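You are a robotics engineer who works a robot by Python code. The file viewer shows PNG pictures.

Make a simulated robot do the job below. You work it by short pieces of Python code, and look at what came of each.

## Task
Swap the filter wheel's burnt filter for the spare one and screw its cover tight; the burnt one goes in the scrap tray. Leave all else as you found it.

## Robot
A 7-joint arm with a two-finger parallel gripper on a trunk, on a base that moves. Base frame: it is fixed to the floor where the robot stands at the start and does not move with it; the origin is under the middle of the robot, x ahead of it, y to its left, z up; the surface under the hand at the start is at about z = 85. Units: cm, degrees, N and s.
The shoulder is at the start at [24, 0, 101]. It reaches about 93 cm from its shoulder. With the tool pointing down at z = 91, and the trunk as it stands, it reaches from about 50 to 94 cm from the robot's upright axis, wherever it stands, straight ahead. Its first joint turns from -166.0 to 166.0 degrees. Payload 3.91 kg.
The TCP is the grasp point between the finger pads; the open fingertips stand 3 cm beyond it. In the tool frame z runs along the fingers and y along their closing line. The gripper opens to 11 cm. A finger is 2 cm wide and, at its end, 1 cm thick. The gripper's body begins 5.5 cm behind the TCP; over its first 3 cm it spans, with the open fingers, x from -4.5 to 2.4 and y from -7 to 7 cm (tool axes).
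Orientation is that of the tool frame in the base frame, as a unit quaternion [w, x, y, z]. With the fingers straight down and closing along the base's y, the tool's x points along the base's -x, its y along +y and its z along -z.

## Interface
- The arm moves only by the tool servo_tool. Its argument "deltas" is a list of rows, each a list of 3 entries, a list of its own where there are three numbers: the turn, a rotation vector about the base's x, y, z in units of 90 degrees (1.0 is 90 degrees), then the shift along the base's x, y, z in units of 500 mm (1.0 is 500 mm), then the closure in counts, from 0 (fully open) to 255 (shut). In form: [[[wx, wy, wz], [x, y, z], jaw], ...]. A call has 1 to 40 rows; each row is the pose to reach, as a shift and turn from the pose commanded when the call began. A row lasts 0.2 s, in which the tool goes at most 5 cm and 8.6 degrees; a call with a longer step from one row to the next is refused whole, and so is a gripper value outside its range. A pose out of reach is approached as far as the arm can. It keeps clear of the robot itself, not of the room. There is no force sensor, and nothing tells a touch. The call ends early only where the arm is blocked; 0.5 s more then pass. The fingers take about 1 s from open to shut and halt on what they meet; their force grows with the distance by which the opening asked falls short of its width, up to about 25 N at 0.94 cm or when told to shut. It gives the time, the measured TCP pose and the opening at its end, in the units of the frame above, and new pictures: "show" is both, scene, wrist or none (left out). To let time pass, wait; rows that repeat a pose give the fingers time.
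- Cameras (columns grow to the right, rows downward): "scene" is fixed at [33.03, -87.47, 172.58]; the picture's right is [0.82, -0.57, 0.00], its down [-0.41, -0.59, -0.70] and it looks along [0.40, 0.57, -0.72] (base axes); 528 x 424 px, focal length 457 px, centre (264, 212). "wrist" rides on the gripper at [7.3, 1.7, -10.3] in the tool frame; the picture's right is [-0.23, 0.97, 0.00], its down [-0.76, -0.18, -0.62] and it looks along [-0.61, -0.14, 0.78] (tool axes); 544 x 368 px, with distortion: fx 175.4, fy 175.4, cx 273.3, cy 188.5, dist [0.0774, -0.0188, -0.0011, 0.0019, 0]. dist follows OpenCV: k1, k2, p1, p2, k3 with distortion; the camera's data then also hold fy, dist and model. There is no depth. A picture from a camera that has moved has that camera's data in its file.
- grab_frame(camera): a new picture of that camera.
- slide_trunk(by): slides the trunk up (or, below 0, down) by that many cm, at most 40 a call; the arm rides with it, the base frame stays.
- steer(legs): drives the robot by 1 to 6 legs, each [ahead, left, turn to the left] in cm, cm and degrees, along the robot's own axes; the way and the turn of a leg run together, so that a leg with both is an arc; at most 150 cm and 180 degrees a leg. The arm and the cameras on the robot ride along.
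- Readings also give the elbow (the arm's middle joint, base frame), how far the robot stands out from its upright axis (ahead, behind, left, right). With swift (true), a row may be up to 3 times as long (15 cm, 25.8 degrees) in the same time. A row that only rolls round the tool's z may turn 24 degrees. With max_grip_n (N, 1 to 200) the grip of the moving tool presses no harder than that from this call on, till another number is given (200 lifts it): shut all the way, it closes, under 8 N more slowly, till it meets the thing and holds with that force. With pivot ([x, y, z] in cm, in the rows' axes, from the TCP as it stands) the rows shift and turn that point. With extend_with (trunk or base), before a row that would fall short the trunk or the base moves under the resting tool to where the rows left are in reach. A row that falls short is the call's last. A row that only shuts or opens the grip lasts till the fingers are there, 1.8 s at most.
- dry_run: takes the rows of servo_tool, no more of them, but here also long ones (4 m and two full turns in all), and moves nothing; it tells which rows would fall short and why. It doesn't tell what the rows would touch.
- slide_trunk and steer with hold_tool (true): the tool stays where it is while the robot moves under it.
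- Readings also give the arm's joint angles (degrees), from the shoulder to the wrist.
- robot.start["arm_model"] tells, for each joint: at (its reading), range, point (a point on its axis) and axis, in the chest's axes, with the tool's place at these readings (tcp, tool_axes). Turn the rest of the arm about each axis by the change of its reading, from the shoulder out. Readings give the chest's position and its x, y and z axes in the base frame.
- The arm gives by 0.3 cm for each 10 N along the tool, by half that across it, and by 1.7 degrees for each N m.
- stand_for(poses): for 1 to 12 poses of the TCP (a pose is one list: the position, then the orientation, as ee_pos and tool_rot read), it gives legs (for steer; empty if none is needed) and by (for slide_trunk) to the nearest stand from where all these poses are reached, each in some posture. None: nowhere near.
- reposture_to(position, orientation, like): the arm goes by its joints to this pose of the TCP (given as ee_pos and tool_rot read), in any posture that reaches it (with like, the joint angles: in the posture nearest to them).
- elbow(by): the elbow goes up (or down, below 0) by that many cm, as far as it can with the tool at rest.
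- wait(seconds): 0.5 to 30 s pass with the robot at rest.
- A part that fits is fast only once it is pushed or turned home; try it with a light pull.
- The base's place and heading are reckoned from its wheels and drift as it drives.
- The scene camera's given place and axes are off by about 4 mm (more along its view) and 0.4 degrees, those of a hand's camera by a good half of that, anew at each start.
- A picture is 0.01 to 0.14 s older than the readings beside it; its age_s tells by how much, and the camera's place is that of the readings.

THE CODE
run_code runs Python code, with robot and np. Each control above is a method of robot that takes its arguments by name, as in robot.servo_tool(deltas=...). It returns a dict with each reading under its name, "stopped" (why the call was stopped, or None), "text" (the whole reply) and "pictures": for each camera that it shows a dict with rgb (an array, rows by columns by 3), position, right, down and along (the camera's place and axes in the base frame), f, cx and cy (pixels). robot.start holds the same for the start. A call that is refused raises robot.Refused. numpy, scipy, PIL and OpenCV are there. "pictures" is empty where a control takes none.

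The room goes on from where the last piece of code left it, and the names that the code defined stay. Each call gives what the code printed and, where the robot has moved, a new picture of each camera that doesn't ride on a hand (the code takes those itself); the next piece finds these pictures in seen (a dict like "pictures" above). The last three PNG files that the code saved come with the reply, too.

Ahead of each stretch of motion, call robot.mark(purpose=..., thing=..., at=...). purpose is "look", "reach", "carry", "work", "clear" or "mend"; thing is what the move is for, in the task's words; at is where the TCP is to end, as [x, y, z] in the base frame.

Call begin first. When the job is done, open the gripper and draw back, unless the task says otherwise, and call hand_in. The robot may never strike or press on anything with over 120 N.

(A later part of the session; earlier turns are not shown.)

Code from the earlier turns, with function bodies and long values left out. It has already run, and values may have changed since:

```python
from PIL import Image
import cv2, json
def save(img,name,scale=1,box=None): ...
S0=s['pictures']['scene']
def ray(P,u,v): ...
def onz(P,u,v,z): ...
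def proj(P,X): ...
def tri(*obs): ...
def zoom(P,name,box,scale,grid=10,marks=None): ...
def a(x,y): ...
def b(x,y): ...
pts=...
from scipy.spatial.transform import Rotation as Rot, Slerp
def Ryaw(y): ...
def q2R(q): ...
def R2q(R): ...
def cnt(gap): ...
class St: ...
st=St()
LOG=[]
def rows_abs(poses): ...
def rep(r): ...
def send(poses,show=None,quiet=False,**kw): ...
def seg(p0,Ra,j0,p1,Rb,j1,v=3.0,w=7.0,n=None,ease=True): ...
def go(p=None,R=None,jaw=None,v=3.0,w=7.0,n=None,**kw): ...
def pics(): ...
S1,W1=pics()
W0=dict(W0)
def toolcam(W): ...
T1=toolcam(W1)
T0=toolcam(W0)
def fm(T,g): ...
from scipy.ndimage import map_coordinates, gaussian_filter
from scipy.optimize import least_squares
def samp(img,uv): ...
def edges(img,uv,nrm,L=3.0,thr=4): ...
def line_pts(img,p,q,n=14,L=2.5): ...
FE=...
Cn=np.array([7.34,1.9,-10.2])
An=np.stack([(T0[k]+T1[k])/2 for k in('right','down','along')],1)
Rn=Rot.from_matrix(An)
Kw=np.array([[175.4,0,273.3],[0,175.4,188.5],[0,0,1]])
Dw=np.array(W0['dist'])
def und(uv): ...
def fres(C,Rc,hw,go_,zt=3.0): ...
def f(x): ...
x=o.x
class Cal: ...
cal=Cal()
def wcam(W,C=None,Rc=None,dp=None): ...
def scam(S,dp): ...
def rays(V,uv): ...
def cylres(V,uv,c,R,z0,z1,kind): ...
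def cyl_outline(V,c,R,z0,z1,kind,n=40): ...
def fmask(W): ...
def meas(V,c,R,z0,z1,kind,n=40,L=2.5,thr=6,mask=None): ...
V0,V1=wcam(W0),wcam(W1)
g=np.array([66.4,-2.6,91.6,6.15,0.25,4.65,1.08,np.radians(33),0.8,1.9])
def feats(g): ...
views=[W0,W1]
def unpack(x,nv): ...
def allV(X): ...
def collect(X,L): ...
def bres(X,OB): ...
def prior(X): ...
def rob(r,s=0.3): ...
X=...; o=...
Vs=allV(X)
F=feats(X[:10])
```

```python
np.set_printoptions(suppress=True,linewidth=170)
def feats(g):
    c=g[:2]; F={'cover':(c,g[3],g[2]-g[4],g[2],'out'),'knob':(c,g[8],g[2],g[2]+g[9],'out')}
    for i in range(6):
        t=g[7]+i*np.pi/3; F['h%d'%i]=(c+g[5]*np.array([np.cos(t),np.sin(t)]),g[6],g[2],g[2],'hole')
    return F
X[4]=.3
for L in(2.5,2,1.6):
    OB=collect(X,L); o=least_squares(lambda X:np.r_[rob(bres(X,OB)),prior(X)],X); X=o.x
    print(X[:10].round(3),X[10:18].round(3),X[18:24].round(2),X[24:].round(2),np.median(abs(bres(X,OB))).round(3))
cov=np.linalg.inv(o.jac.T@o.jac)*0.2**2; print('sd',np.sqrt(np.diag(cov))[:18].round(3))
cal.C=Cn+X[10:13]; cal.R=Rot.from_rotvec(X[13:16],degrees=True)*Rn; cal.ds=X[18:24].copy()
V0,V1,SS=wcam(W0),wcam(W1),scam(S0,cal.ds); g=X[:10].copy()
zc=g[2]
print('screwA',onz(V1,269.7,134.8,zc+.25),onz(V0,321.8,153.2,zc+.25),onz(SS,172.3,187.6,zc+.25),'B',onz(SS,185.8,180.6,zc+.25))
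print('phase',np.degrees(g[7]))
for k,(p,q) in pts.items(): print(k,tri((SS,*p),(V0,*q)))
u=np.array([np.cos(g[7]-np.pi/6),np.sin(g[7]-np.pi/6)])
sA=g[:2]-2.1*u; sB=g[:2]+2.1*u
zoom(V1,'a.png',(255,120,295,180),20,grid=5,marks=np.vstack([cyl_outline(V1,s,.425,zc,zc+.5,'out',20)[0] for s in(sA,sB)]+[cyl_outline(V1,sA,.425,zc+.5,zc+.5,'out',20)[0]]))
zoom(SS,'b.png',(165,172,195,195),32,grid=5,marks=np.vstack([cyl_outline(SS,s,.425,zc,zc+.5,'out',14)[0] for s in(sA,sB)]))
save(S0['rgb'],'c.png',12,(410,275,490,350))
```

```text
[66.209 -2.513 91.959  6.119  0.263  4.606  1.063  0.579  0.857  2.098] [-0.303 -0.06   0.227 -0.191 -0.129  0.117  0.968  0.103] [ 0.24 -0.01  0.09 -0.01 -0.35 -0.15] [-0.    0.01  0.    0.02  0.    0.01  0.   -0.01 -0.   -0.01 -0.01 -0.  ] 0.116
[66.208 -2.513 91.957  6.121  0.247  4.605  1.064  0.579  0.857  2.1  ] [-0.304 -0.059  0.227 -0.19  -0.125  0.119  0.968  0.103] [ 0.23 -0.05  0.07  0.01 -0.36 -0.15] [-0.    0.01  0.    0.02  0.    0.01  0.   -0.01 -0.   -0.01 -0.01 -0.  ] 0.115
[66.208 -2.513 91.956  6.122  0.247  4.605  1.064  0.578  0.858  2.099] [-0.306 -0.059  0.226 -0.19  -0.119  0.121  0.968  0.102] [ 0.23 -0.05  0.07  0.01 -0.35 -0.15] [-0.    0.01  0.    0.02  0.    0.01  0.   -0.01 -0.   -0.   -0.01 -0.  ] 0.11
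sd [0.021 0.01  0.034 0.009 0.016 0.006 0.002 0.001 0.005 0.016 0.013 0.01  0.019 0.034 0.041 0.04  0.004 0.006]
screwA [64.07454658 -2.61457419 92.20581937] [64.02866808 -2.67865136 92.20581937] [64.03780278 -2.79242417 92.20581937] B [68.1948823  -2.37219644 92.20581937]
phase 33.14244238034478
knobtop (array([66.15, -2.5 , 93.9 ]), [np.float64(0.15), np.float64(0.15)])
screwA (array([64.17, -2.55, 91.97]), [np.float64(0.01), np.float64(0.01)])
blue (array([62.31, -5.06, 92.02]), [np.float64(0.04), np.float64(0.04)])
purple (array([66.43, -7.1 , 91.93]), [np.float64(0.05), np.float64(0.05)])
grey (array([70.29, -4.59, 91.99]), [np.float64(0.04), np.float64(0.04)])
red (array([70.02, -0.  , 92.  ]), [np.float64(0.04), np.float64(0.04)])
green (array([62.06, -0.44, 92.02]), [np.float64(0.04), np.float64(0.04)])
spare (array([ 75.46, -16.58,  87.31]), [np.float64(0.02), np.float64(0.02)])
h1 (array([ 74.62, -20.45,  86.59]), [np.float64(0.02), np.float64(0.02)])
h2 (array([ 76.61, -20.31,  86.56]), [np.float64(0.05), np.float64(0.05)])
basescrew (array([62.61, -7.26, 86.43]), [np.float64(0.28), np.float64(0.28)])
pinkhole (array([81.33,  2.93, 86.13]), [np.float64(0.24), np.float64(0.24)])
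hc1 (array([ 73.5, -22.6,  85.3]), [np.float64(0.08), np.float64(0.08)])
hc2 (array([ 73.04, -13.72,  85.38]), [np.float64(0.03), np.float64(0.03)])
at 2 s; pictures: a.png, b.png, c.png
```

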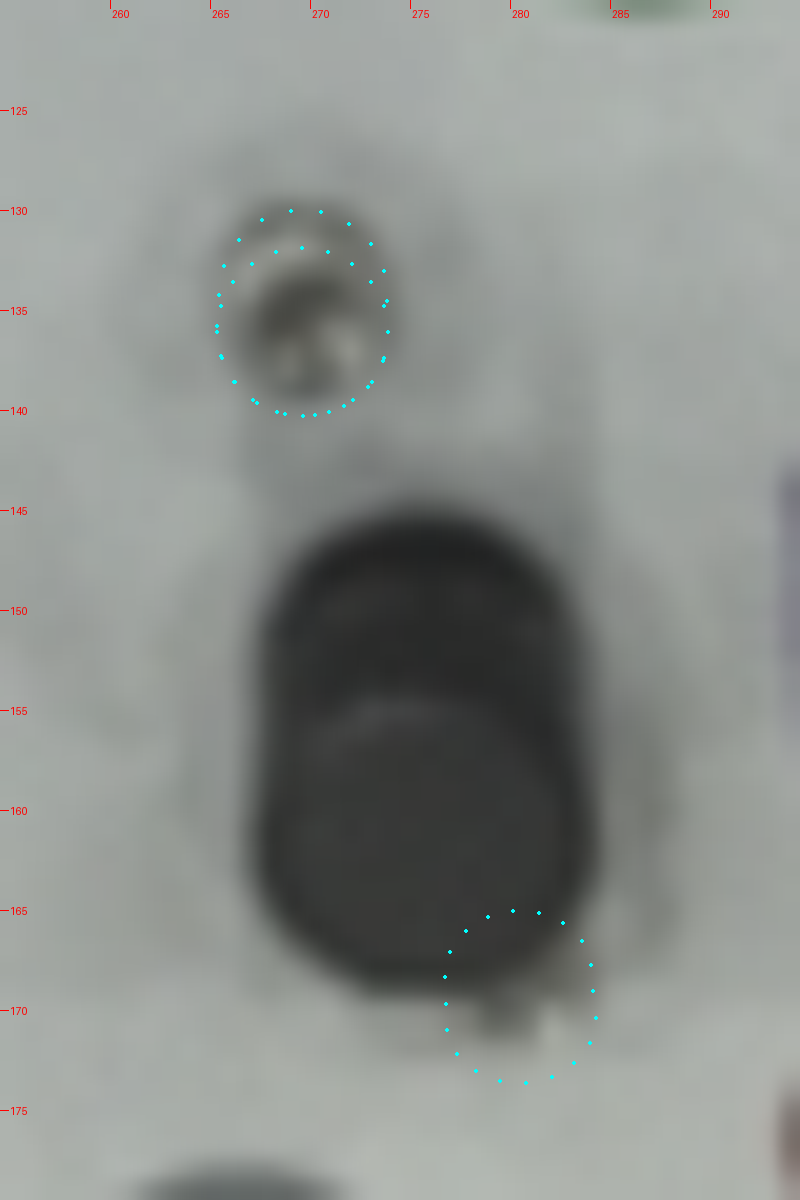

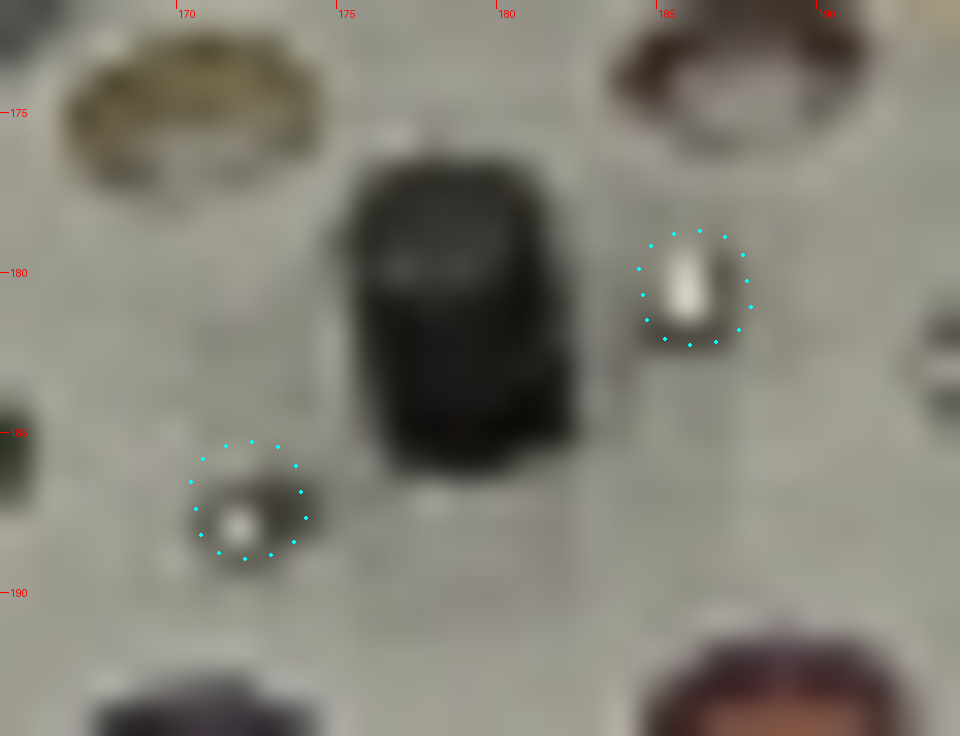

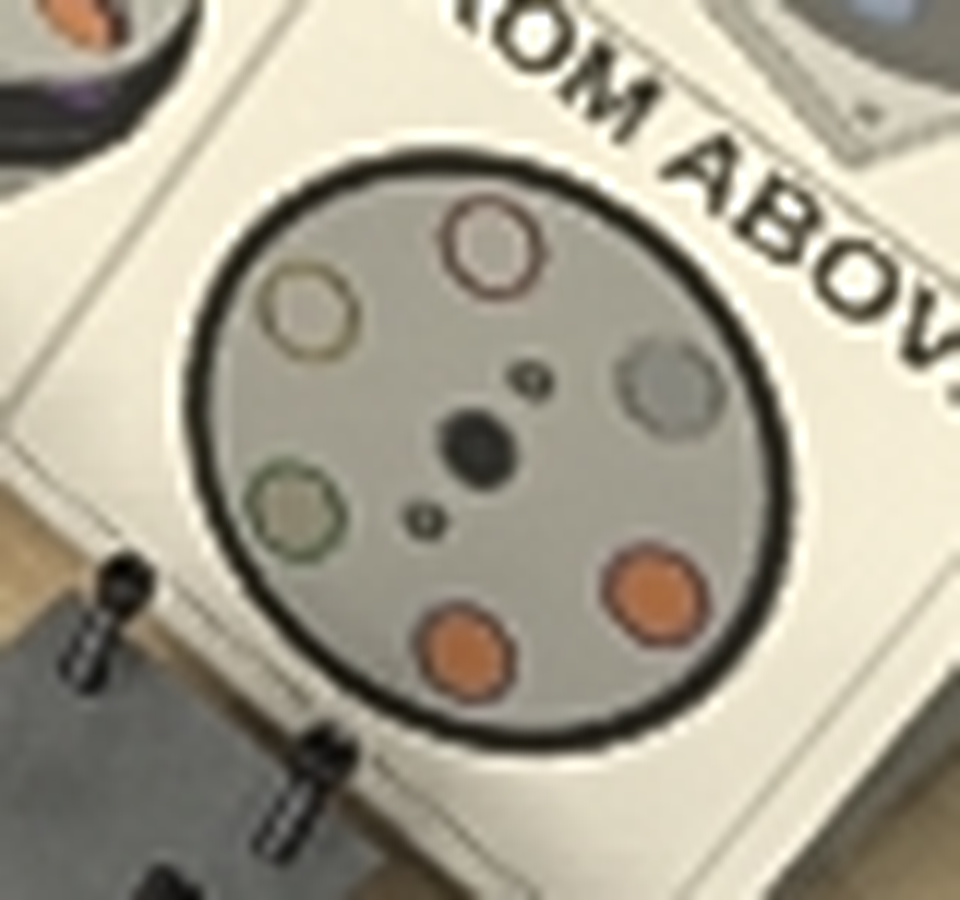

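```python
PSI=np.degrees(g[7])-30
def scr_pose(s,side,psi,ztip,d=0.6):
    # side -1: near screw (hand offset toward the robot), +1: far screw
    u=np.array([np.cos(np.radians(psi)),np.sin(np.radians(psi))])
    return np.r_[np.array(s[:2])+side*d*u,ztip+3.0],Ryaw(psi)
p,R=scr_pose(sA,-1,PSI-45,94.5)
test=seg(st.p,st.R,st.jaw,p,R,cnt(1.4))+[(*scr_pose(sA,-1,PSI+a_,92.05),cnt(1.4)) for a_ in(-45,-20,0,20,45)]+[(*scr_pose(sB,1,PSI+a_,92.05),cnt(1.4)) for a_ in(45,0,-45)]
print(robot.dry_run(deltas=rows_abs(test))['text'])
robot.mark(purpose='reach',thing='near cover screw',at=list(map(float,scr_pose(sA,-1,PSI-45,92.05)[0])))
r=go(p,R,cnt(1.4))
S2,W2=pics(); V2=wcam(W2); F=feats(g)
zoom(V2,'a.png',(190,50,370,220),7,marks=np.vstack([cyl_outline(V2,*f,n=90 if k=='cover' else 20)[0] for k,f in F.items()]+[cyl_outline(V2,s,.425,zc,zc+.5,'out',14)[0] for s in(sA,sB)]))
```

```text
every row is in reach
t 4.1 pos [63.73, -2.15, 97.38] err [ 0.07  0.08 -0.12] rpy [  0.07   0.15 -41.73] rerr [0.15 0.07 0.13] gap 1.41 stop None q [-57.9, 101.9, 70.2, 117.9, 69.9, 101.4, 157.7]
at 4 s; pictures: scene, a.png
```

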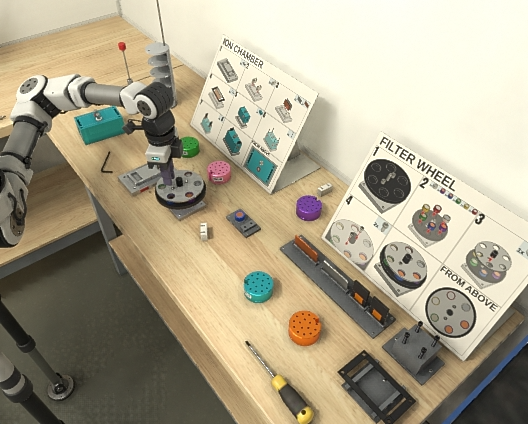

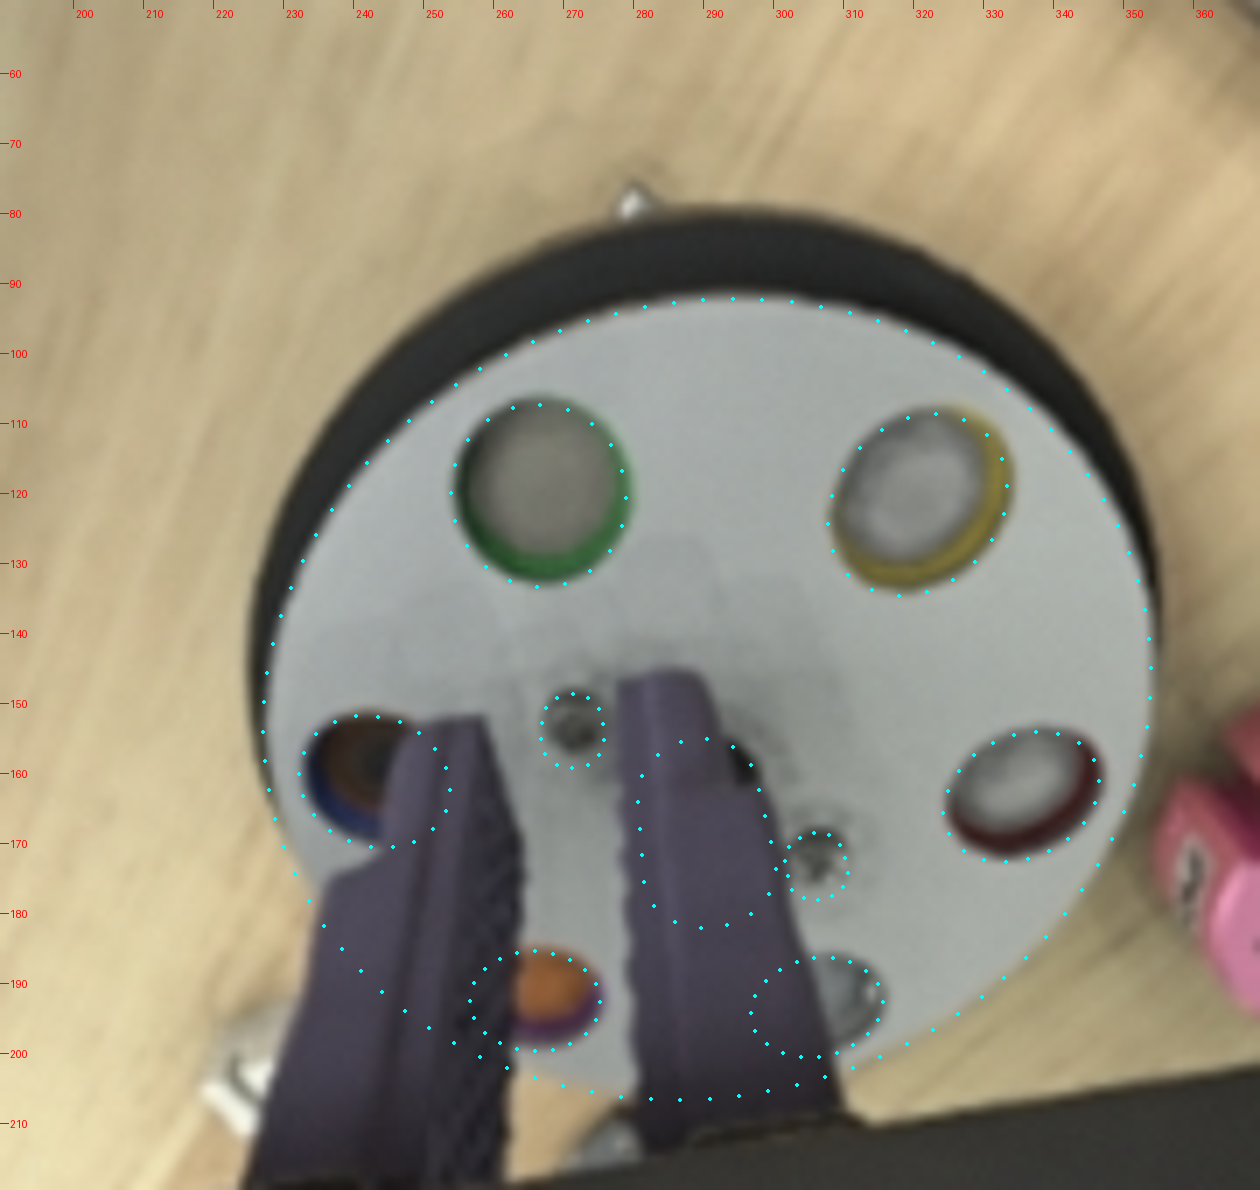

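```python
def addview(W):
    global X
    views.append(W); X=np.r_[X,np.zeros(6)]
def refit(Ls=(2.5,1.8)):
    global X,g,zc,sA,sB,PSI,SS
    for L in Ls:
        OB=collect(X,L); o=least_squares(lambda X:np.r_[rob(bres(X,OB)),prior(X)],X); X=o.x
    print(X[:10].round(3),X[10:18].round(3),X[18:24].round(2),'\n',X[24:].reshape(-1,6).round(2),np.median(abs(bres(X,OB))).round(3))
    cal.C=Cn+X[10:13]; cal.R=Rot.from_rotvec(X[13:16],degrees=True)*Rn; cal.ds=X[18:24].copy(); SS=scam(S0,cal.ds)
    g=X[:10].copy(); zc=g[2]; PSI=np.degrees(g[7])-30; u=np.array([np.cos(np.radians(PSI)),np.sin(np.radians(PSI))])
    sA=g[:2]-2.1*u; sB=g[:2]+2.1*u; print('sA',sA.round(3),'sB',sB.round(3),'PSI',round(PSI,2))
addview(W2); refit()
V2=allV(X)[2]
zoom(V2,'a.png',(250,135,325,195),16,grid=5,marks=np.vstack([cyl_outline(V2,s,.425,zc,zc+.5,'out',14)[0] for s in(sA,sB)]))
T=dict(W1); T['position']=cal.C; T['right'],T['down'],T['along']=cal.R.as_matrix().T
def onx(T,u,v,x0):
    o,d=ray(T,u,v); return (o+d*(x0-o[0])/d[0]).round(2)
for uv in[(294,143),(305,141.5),(311.7,157.5),(319.5,158),(338,203)]: print(onx(T,*uv,0.97))
```

```text
[66.263 -2.496 91.855  6.145  0.219  4.621  1.074  0.579  0.859  2.115] [-0.318 -0.062  0.243 -0.215 -0.132  0.142  0.966  0.095] [ 0.2  -0.18  0.12  0.01 -0.36 -0.16] 
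 [[-0.01  0.   -0.    0.01  0.02  0.02]
 [ 0.    0.01 -0.01  0.02 -0.    0.01]
 [ 0.   -0.01  0.01 -0.01 -0.03 -0.01]] 0.11
sA [64.166 -2.612] sB [68.36  -2.381] PSI 3.15
[0.97 2.12 3.01]
[0.97 2.94 2.83]
[0.97 3.02 0.3 ]
[0.97 3.47 0.04]
[ 0.97  3.43 -4.11]
at 4 s; pictures: a.png
```

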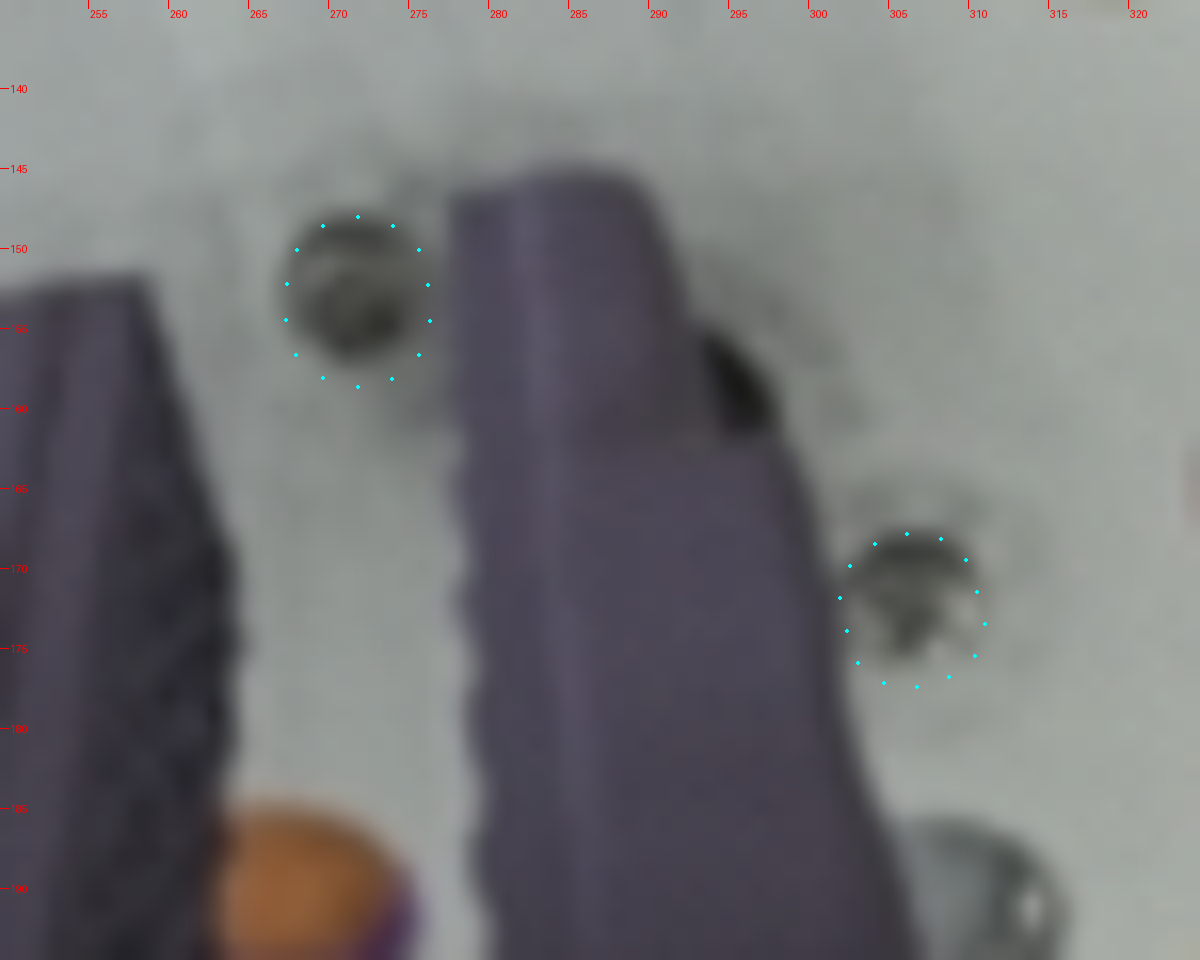

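```python
st.bias=np.array([0.04,0.03,-0.08])
p,R=scr_pose(sA,-1,PSI-45,zc+0.10)
r=go(p-st.bias,R,v=1.0)
print('want',p.round(2))
def look(nm='a.png',box=(235,130,315,210),sc=12,marks=None):
    S,W=pics(); V=wcam(W); zoom(V,nm,box,sc,grid=5,marks=None if marks is None else marks(V)); return S,W
def heads(dzA=0,dzB=0):
    return lambda V:np.vstack([cyl_outline(V,s,.425,zc+dz,zc+.5+dz,'out',14)[0] for s,dz in((sA,dzA),(sB,dzB))])
S3,W3=look(marks=heads())
```

```text
t 5.3 pos [63.75, -2.27, 94.99] err [ 0.07 -0.03 -0.04] rpy [  0.07   0.15 -41.69] rerr [0.15 0.07 0.16] gap 1.4 stop None q [-58.4, 101.0, 73.0, 119.5, 71.9, 99.0, 157.5]
want [63.72 -2.21 94.95]
at 5 s; pictures: scene, a.png
```

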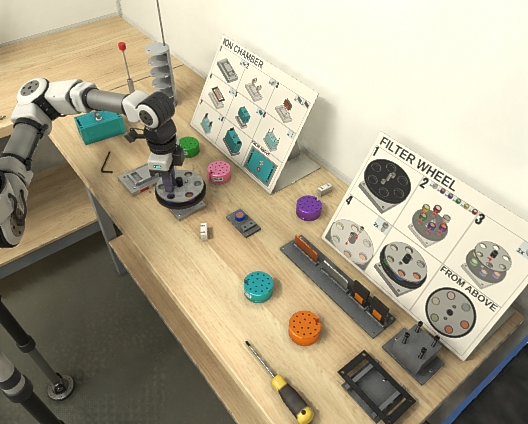

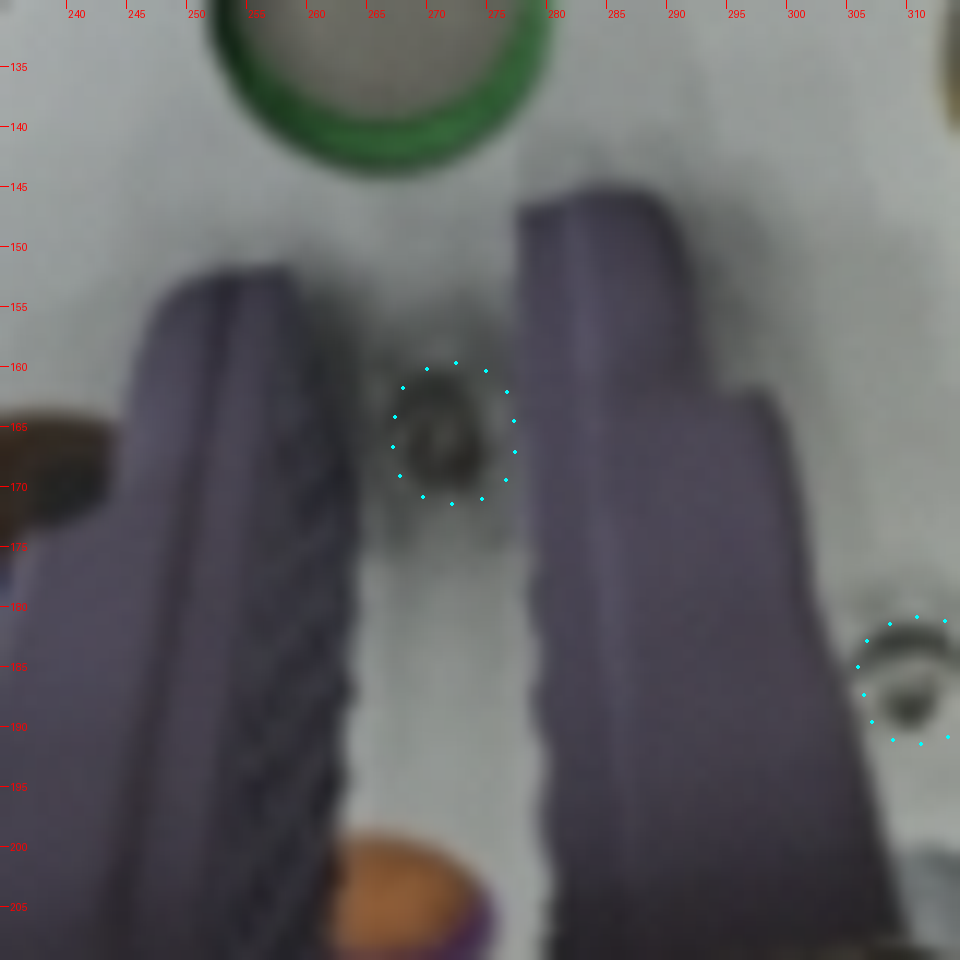

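```python
robot.mark(purpose='work',thing='near cover screw',at=list(map(float,scr_pose(sA,-1,PSI+45,zc+.1)[0])))
r=send([(st.p,st.R,255)])
S4,W4=look(marks=heads())
addview(W3); refit()
```

```text
t 6.1 pos [63.71, -2.32, 95.0] err [ 0.03 -0.08 -0.03] rpy [  0.07   0.15 -41.69] rerr [0.15 0.07 0.16] gap 0.79 stop None q [-58.3, 101.0, 73.0, 119.5, 71.8, 99.1, 157.4]
[66.238 -2.515 91.9    6.133  0.204  4.613  1.075  0.579  0.858  2.111] [-0.299 -0.059  0.229 -0.194 -0.156  0.124  0.969  0.103] [ 0.22 -0.1   0.08  0.   -0.36 -0.15] 
 [[-0.    0.   -0.    0.    0.03  0.01]
 [ 0.01 -0.   -0.01 -0.   -0.    0.  ]
 [-0.   -0.05  0.01 -0.04 -0.02 -0.02]
 [-0.    0.05  0.    0.03 -0.03  0.02]] 0.108
sA [64.141 -2.631] sB [68.335 -2.399] PSI 3.17
at 6 s; pictures: scene, a.png
```

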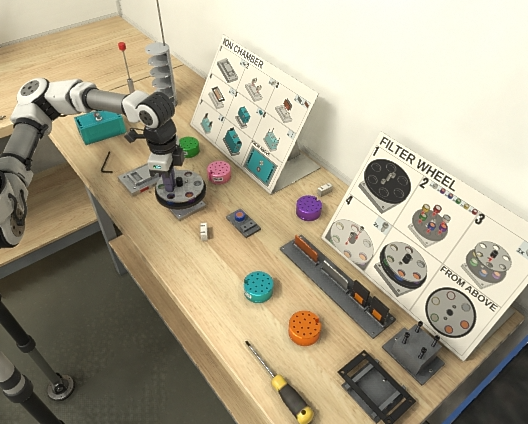

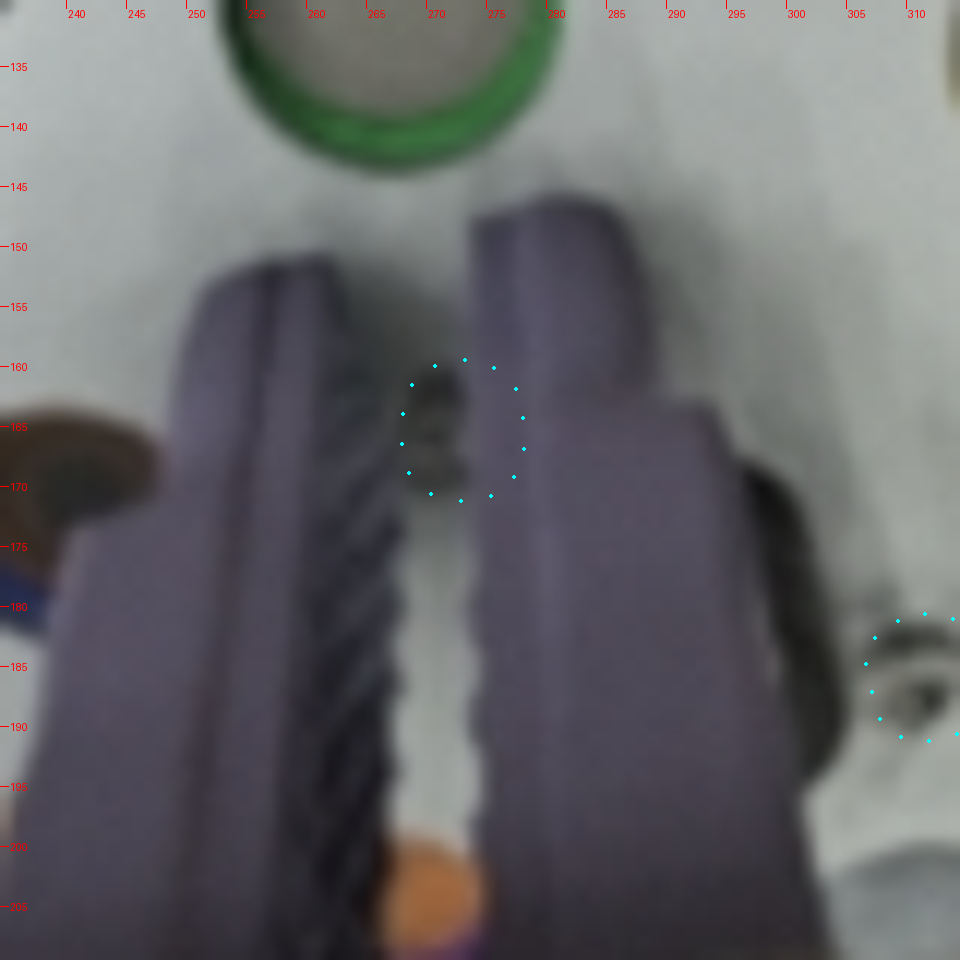

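```python
st.bias=np.array([0.04,0.0,-0.04])
def arc(s,side,a0,a1,z0,z1,jaw,d=0.6,step=8.3):
    n=int(np.ceil(abs(a1-a0)/step)); out=[]
    for i in range(1,n+1):
        p,R=scr_pose(s,side,PSI+a0+(a1-a0)*i/n,z0+(z1-z0)*i/n,d); out.append((p-st.bias,R,jaw))
    return out
zt=zc+0.08
r=send(arc(sA,-1,-45,45,zt,zt+0.02,255))
S5,W5=pics(); V5=wcam(W5); F=feats(g)
zoom(V5,'a.png',(170,70,350,230),7,marks=np.vstack([cyl_outline(V5,*f,n=90 if k=='cover' else 20)[0] for k,f in F.items()]+[heads()(V5)]))
```

```text
t 8.7 pos [63.68, -3.02, 95.04] err [-0.02  0.06 -0.  ] rpy [ 0.1  -0.05 48.16] rerr [ 0.1   0.05 -0.01] gap 0.8 stop None q [-59.5, 109.9, 77.9, 119.4, 66.7, 90.4, 69.6]
at 9 s; pictures: scene, a.png
```

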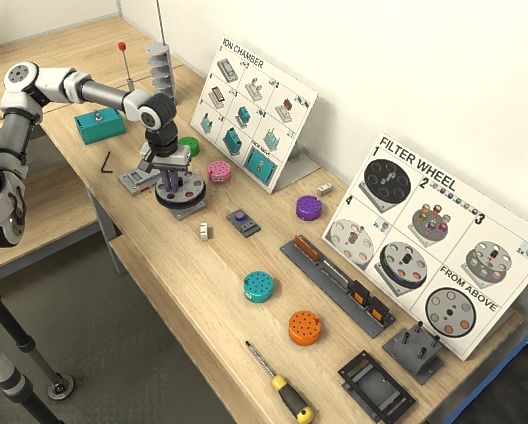

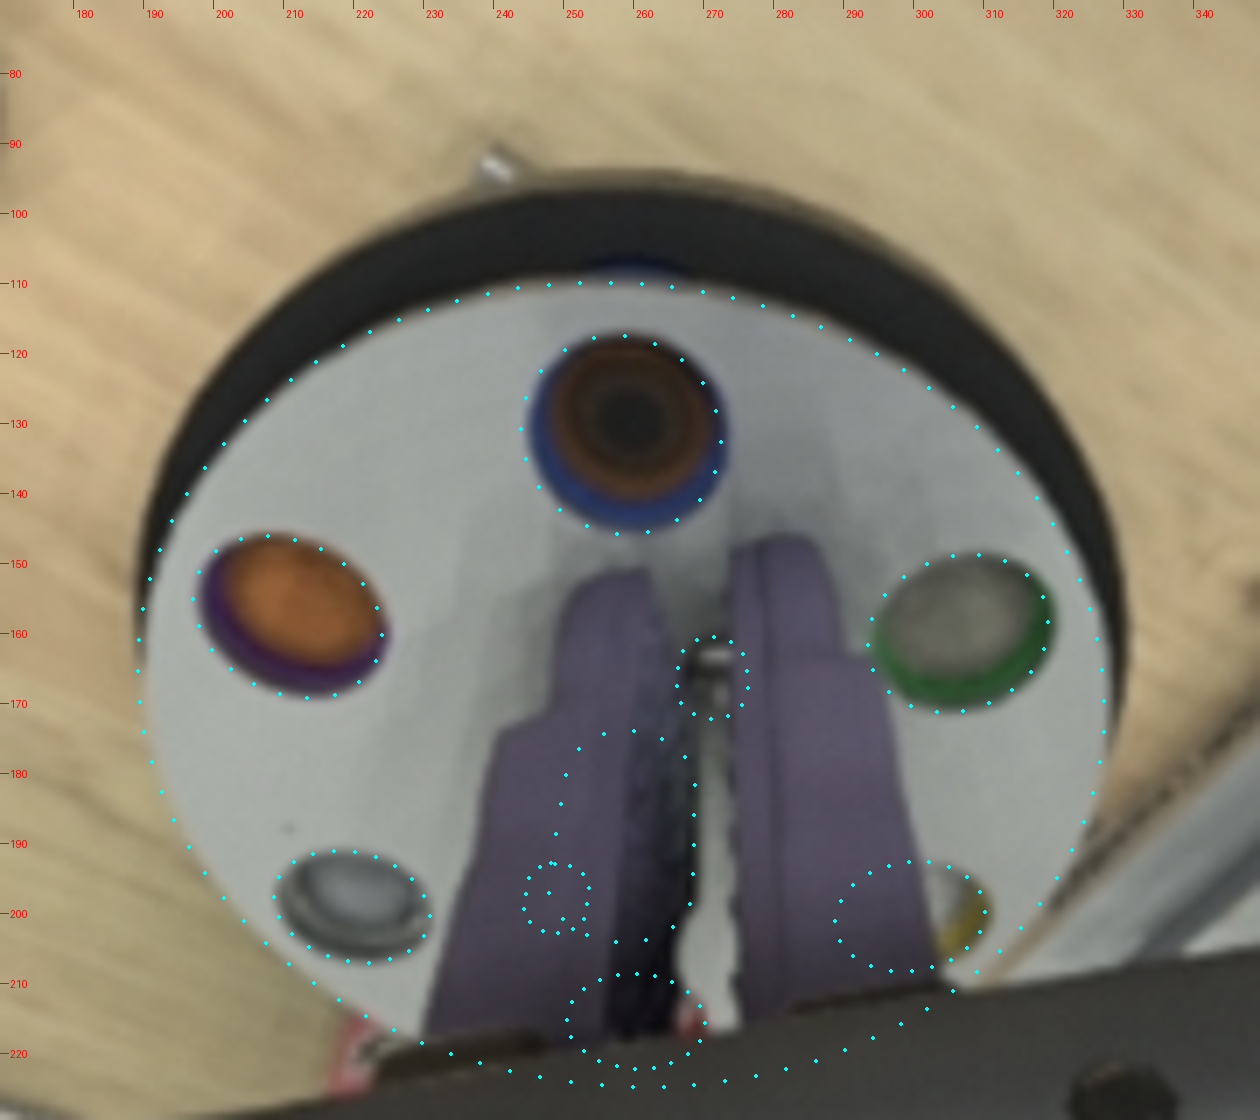

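```python
addview(W5); refit()
OPEN=cnt(1.4)
def strip(Ws,nm,box=(258,148,286,180),sc=12,cols=4,gain=1.6):
    ims=[np.clip(cv2.resize(W['rgb'][box[1]:box[3],box[0]:box[2]].astype(np.float32)*gain,None,fx=sc,fy=sc,interpolation=cv2.INTER_CUBIC),0,255).astype(np.uint8) for W in Ws]
    while len(ims)%cols: ims.append(ims[0]*0)
    Image.fromarray(np.vstack([np.hstack(ims[i:i+cols]) for i in range(0,len(ims),cols)])).save(nm)
def cycle(s,side,a_from,a_to,z0,z1,d=0.6,quiet=False):
    # at a_to holding: let go, swing back to a_from, (picture), grip, turn to a_to
    zn=st.p[2]+st.bias[2]-3
    r=send([(st.p,st.R,OPEN)]+arc(s,side,a_to,a_from,zn,z0,OPEN,d),quiet=True)
    S,W=pics()
    r=send([(st.p,st.R,255)]+arc(s,side,a_from,a_to,z0,z1,255,d),quiet=quiet)
    S2_,W2_=pics()
    return W,W2_
HA=[W3]; HA2=[W5]; nA=1
for i in range(3):
    w1,w2=cycle(sA,-1,-45,45,zt+0.02*nA,zt+0.02*(nA+1)); HA.append(w1); HA2.append(w2); nA+=1; print(w1['ee'],w1['gap'])
strip(HA+HA2,'a.png')
```

```text
[66.195 -2.495 91.954  6.128  0.205  4.61   1.075  0.579  0.857  2.112] [-0.284 -0.082  0.192 -0.246 -0.124  0.054  0.974  0.117] [ 0.23 -0.06  0.08  0.01 -0.36 -0.13] 
 [[-0.    0.   -0.   -0.    0.02  0.  ]
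 [-0.    0.01 -0.01  0.01  0.   -0.  ]
 [-0.02 -0.05  0.02 -0.05 -0.01 -0.03]
 [-0.02  0.05  0.    0.03 -0.02  0.01]
 [ 0.04 -0.01 -0.01 -0.01 -0.    0.01]] 0.107
sA [64.098 -2.612] sB [68.292 -2.378] PSI 3.2
t 15.1 pos [63.54, -3.12, 95.01] err [-0.12 -0.06 -0.05] rpy [ 0.2   0.16 48.26] rerr [0.01 0.26 0.06] gap 0.79 stop None q [-59.4, 109.3, 77.4, 119.3, 66.8, 91.0, 69.5]
[63.54 -2.32 94.99] 1.42
t 21.7 pos [63.56, -3.15, 95.06] err [-0.1  -0.09 -0.02] rpy [ 0.09  0.21 48.41] rerr [-0.09  0.21  0.21] gap 0.81 stop None q [-59.5, 110.2, 78.0, 119.4, 66.4, 90.1, 69.6]
[63.5  -2.26 95.05] 1.39
t 28.0 pos [63.6, -3.06, 95.07] err [-0.06 -0.   -0.03] rpy [-0.21  0.09 48.41] rerr [-0.21 -0.09  0.21] gap 0.78 stop None q [-59.7, 109.7, 77.5, 119.5, 66.8, 90.5, 69.4]
[63.74 -2.21 94.98] 1.41
at 28 s; pictures: scene, a.png
```

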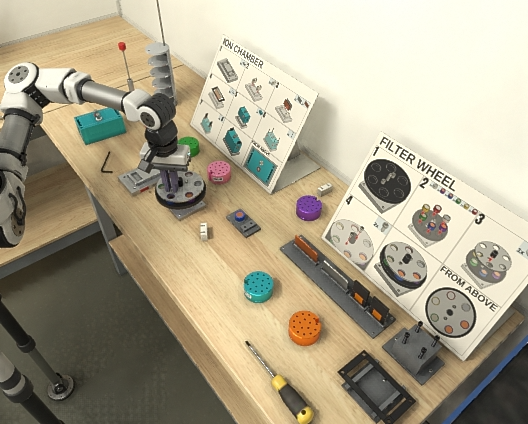

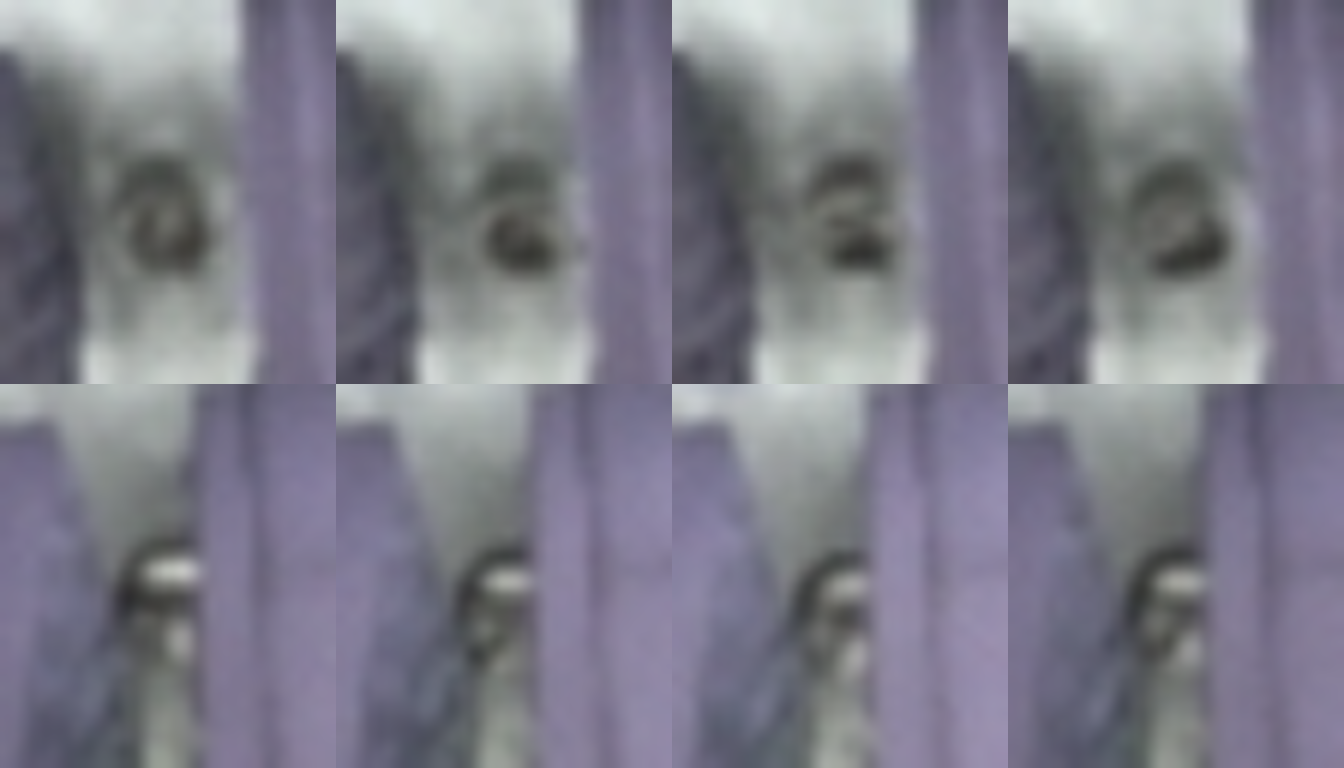

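```python
allW=[W0,W1,W2,W3,W4,W5]+HA[1:]+HA2[1:]
for W in allW:
    T=toolcam(W); M=Rot.from_matrix(np.stack([T[k] for k in('right','down','along')],1))
    print(W['position'],T['position'].round(2),(M*Rn.inv()).as_rotvec(degrees=True).round(2),W['ee'])
s_,w_=pics(); print(w_['position'],w_['along'],HA2[-1]['along'], np.abs(w_['rgb'].astype(int)-HA2[-1]['rgb']).mean())
```

```text
[ 47.36  -7.69 120.85] [  7.37   1.91 -10.19] [-0.09 -0.02  0.01] [ 54.73  -9.6  110.66]
[ 57.23  -0.78 109.67] [  7.31   1.9  -10.2 ] [ 0.09  0.02 -0.01] [64.52 -2.63 99.44]
[ 59.35   4.09 107.72] [  7.45   1.75 -10.32] [ 0.05 -0.04  0.01] [63.73 -2.15 97.38]
[ 59.37   4.03 105.31] [  7.49   1.8  -10.3 ] [-0.04 -0.05 -0.04] [63.75 -2.27 94.99]
[ 59.34   3.99 105.33] [  7.49   1.82 -10.31] [-0.01 -0.03  0.01] [63.71 -2.32 95.  ]
[ 57.59  -7.15 105.2 ] [  7.13   1.8  -10.16] [-0.07  0.01 -0.21] [63.68 -3.02 95.04]
[ 59.19   4.18 105.22] [  7.58   1.86 -10.24] [-0.1  -0.04  0.02] [63.54 -2.32 94.99]
[ 59.26   4.05 105.35] [  7.39   1.87 -10.29] [0.06 0.03 0.  ] [63.5  -2.26 95.05]
[ 59.36   4.23 105.32] [  7.56   1.8  -10.35] [-0.13  0.   -0.04] [63.74 -2.21 94.98]
[ 57.62  -7.14 105.23] [  6.97   1.78 -10.19] [ 0.04  0.07 -0.01] [63.54 -3.12 95.01]
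[ 57.47  -7.3  105.3 ] [  7.18   1.82 -10.21] [-0.08 -0.06 -0.15] [63.56 -3.15 95.06]
[ 57.46  -7.3  105.26] [  7.26   1.74 -10.18] [-0.03 -0.04 -0.04] [63.6  -3.06 95.07]
[ 57.46  -7.3  105.26] [ 0.51    0.3577 -0.7823] [ 0.51    0.3577 -0.7823] 3.479929267902813
at 28 s; pictures: none, as the robot has not moved
```

```python
def setcmd(W):
    if 'eem' in W: return
    W['eem']=W['ee'].copy(); W['qm']=W['q']
    c=[l for l in LOG if np.allclose(l[2],W['ee'])]
    if c: W['cmd']=c[-1][0].copy(); W['ee']=c[-1][0]+np.array([0,0,-0.04]); W['q']=R2q(c[-1][1])
for W in allW: setcmd(W)
_pics=pics
def pics():
    s,w=_pics(); w['eem']=w['ee'].copy(); w['qm']=w['q']; w['cmd']=st.p.copy(); w['ee']=st.p+np.array([0,0,-0.04]); w['q']=R2q(st.R); return s,w
def prior(X):
    g,C,Rc,hw,go_,ds,dp=unpack(X,len(views))
    return np.r_[X[10:13]/0.3,X[13:16]/0.25,(hw-1)/0.1,ds[:3]/0.5,ds[3:]/0.4,(dp[:,:3]/0.04).ravel(),(dp[:,3:]/0.12).ravel(),(g[4]-.25)/.1]*0.5
for W in (HA[1],HA[3],HA2[3]): addview(W)
refit()
def align(W,keys=None):
    # pose of this view from the cover's edges
    F=feats(g); dp=np.zeros(6)
    for L in(2.5,1.8):
        V=wcam(W,dp=dp); ob={k:meas(V,*f,n=90 if k=='cover' else 24,L=L) for k,f in F.items() if keys is None or k in keys}
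        o=least_squares(lambda d:np.r_[rob(np.concatenate([cylres(wcam(W,dp=d),e,*F[k]) for k,e in ob.items() if len(e)])),d[:3]/0.1*.5,d[3:]/0.12*.5],dp); dp=o.x
    return wcam(W,dp=dp),dp
def side_view(V,s,w=1.0,zr=(-0.8,2.2),res=100,gain=1.5):
    # the picture mapped on the upright plane through s that faces the camera
    d=np.r_[s[:2]-V['position'][:2],0]; d/=np.linalg.norm(d); e=np.array([d[1],-d[0],0])
    a_=np.arange(-w,w,1/res); z=np.arange(zr[1],zr[0],-1/res*2)
    P=np.r_[s[:2],zc]+a_[None,:,None]*e+z[:,None,None]*np.array([0,0,1.])
    uv=proj(V,P.reshape(-1,3)).reshape(len(z),len(a_),2)
    im=np.clip(samp(V['rgb'],uv)*gain,0,255).astype(np.uint8).copy()
    for zz in np.arange(0,zr[1],0.5): im[int((zr[1]-zz)*res/2),:12]=(255,0,0)
    return im
def sides(Ws,s,nm,cols=4,**kw):
    ims=[]
    for W in Ws:
        V,dp=align(W); print(dp.round(2)); ims.append(side_view(V,s,**kw))
    while len(ims)%cols: ims.append(ims[0]*0)
    im=np.vstack([np.hstack(ims[i:i+cols]) for i in range(0,len(ims),cols)]); save(im,nm,1.6)
sides(HA+HA2,sA,'a.png',zr=(-1.5,2.5))
```

```text
[66.203 -2.52  91.925  6.137  0.161  4.616  1.078  0.573  0.859  2.103] [-0.311 -0.069  0.211 -0.241 -0.077  0.122  0.969  0.105] [ 0.16 -0.05  0.04  0.05 -0.26 -0.28] 
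 [[-0.01 -0.    0.    0.    0.02 -0.05]
 [-0.01  0.   -0.02  0.06  0.01 -0.19]
 [ 0.02  0.03 -0.03  0.05 -0.03 -0.12]
 [ 0.03  0.04  0.02  0.06 -0.06 -0.09]
 [ 0.01  0.02  0.02  0.04  0.03 -0.15]
 [-0.07 -0.06  0.02 -0.09  0.03  0.15]
 [ 0.   -0.   -0.01 -0.06  0.03  0.21]
 [ 0.   -0.03  0.01 -0.06 -0.01  0.25]] 0.114
sA [64.106 -2.623] sB [68.301 -2.416] PSI 2.82
[ 0.03  0.04  0.02  0.04 -0.04 -0.1 ]
[-0.07 -0.06  0.02 -0.07  0.02  0.16]
[-0.04 -0.08  0.01 -0.05  0.01  0.22]
[ 0.   -0.   -0.01 -0.06  0.03  0.21]
[ 0.01  0.02  0.02  0.04  0.04 -0.15]
[-0.   -0.05  0.01 -0.02  0.05  0.18]
[-0.04 -0.08  0.01 -0.04  0.04  0.23]
[ 0.   -0.03  0.01 -0.05 -0.    0.26]
at 28 s; pictures: a.png
```

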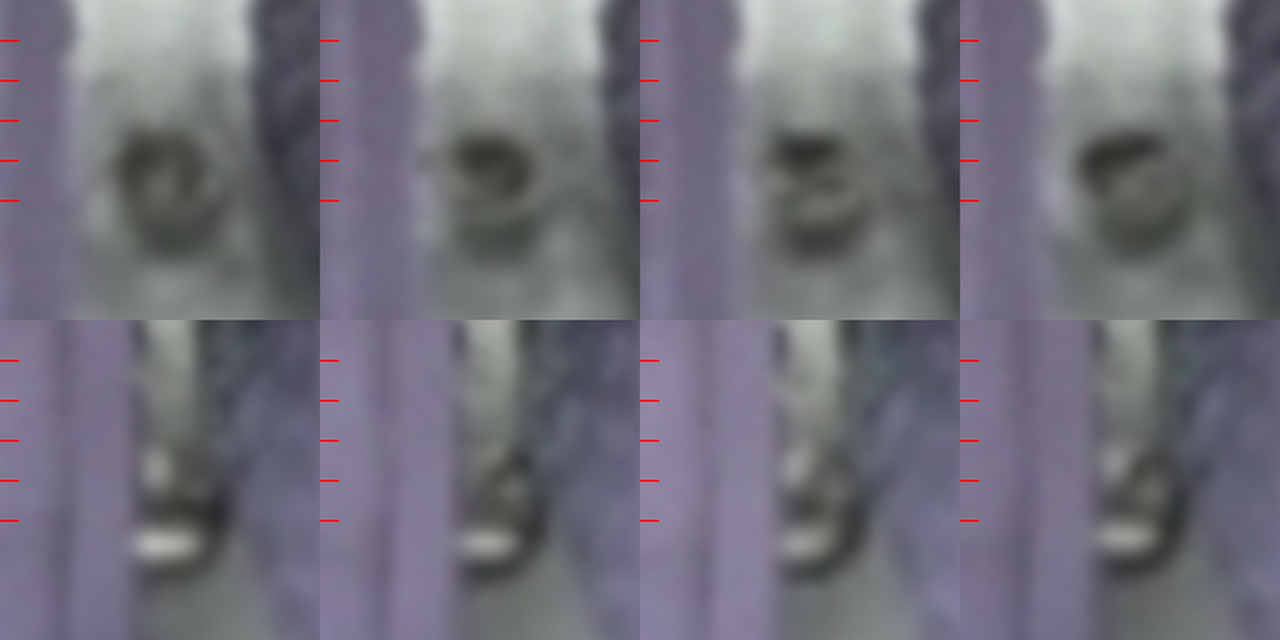

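```python
def coverpose(W,g0=None,fixz=True,keys=None,Ls=(2.5,1.8)):
    gg=(g if g0 is None else g0).copy(); V=wcam(W)
    def mk(v):
        h=gg.copy(); h[:3]+=v[:3]; h[7]+=np.radians(v[3]); return h
    v=np.zeros(4)
    for L in Ls:
        F=feats(mk(v)); ob={k:meas(V,*f,n=90 if k=='cover' else 24,L=L) for k,f in F.items() if keys is None or k in keys}
        def f(v):
            F=feats(mk(v)); return rob(np.concatenate([cylres(V,e,*F[k]) for k,e in ob.items() if len(e)]))
        v=least_squares(f,v).x
    h=mk(v); return np.r_[h[:3],np.degrees(h[7])-30].round(3)
for W in [W1,W2,W3,W4,W5,HA[1],HA2[1],HA[2],HA2[2],HA[3],HA2[3]]: print(coverpose(W))
r=go(st.p+[0,0,0.3],n=2)
S6,W6=pics(); print(coverpose(W6))
sides([HA2[-1],W6],sA,'a.png',cols=2,zr=(-1.5,2.5))
```

```text
[66.209 -2.517 91.956  3.309]
[66.176 -2.55  91.963  3.08 ]
[66.17  -2.556 91.898  3.029]
[66.213 -2.504 91.892  3.064]
[66.186 -2.536 91.905  3.154]
[66.271 -2.464 91.906  2.497]
[66.217 -2.484 91.92   2.386]
[66.236 -2.45  91.912  2.314]
[66.252 -2.448 91.923  2.289]
[66.196 -2.524 91.935  2.386]
[66.213 -2.499 91.919  2.048]
t 28.5 pos [63.6, -3.06, 95.07] err [-0.06 -0.   -0.33] rpy [-0.16  0.2  48.26] rerr [-0.26  0.01  0.06] gap 0.78 stop None q [-59.6, 109.7, 77.4, 119.5, 66.7, 90.6, 69.5]
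[66.212 -2.494 92.222  2.183]
[ 0.   -0.03  0.01 -0.05 -0.    0.26]
[-0.   -0.04 -0.28 -0.04  0.03  0.25]
at 29 s; pictures: scene, a.png
```

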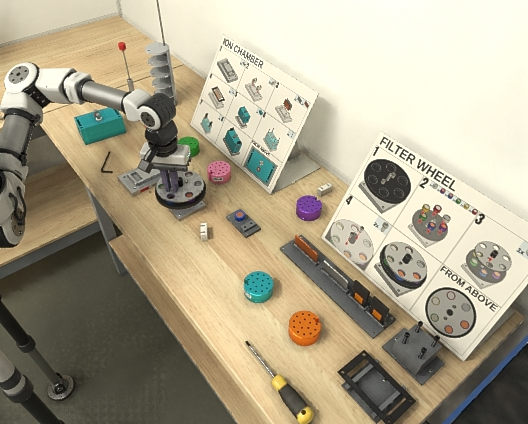

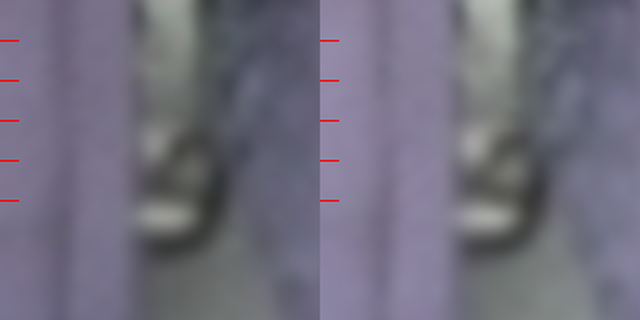

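```python
st.bias=np.array([0.0,0.0,-0.04])
PSI=2.3; u=np.array([np.cos(np.radians(PSI)),np.sin(np.radians(PSI))]); ctr=np.array([66.21,-2.51]); zc=91.92
sA=ctr-2.1*u; sB=ctr+2.1*u; g[7]=np.radians(PSI+30); g[:3]=[*ctr,zc]
def stroke(s,side,a_from,a_to,z0,z1,d=0.6):
    zn=st.p[2]+st.bias[2]-3
    back=arc(s,side,a_to,a_from,z0,z0,OPEN,d)
    r=send([(st.p,st.R,OPEN)]+back+[(back[-1][0],back[-1][1],255)]+arc(s,side,a_from,a_to,z0,z1,255,d),quiet=True)
    S,W=pics(); return r,W
def unscrew(s,side,n,nmax,pull=0.14,keys=None):
    Ws=[]
    while n<nmax:
        z0=zc+0.08+0.02*n
        r,W=stroke(s,side,-45,45,z0,z0+0.02+pull); n+=1; Ws.append(W); cp=coverpose(W,keys=keys)
        lag=cp[2]-zc
        print(n,'gap',r['finger_gap'],'errz',round(r['ee_pos'][2]-st.p[2],2),'cover',cp,'lag',round(lag,3),r['stopped'])
        if r['stopped'] or lag<pull*0.45 or not 0.65<r['finger_gap']<0.95: break
    return n,Ws
nA,Ws=unscrew(sA,-1,nA,12); HA2+=Ws
sides(Ws,sA,'a.png',zr=(-1.5,2.5))
```

```text
Traceback (most recent call last):
  File "code20", line 19, in <module>
    nA,Ws=unscrew(sA,-1,nA,12); HA2+=Ws
          ~~~~~~~^^^^^^^^^^^^^
  File "code20", line 14, in unscrew
    r,W=stroke(s,side,-45,45,z0,z0+0.02+pull); n+=1; Ws.append(W); cp=coverpose(W,keys=keys)
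        ~~~~~~^^^^^^^^^^^^^^^^^^^^^^^^^^^^^^^
  File "code20", line 8, in stroke
    r=send([(st.p,st.R,OPEN)]+back+[(back[-1][0],back[-1][1],255)]+arc(s,side,a_from,a_to,z0,z1,255,d),quiet=True)
  File "code5", line 19, in send
    r=robot.servo_tool(deltas=rows_abs(poses),**kw)
Refused: row 2 steps farther than a row can; nothing moved
at 29 s; pictures: scene
```

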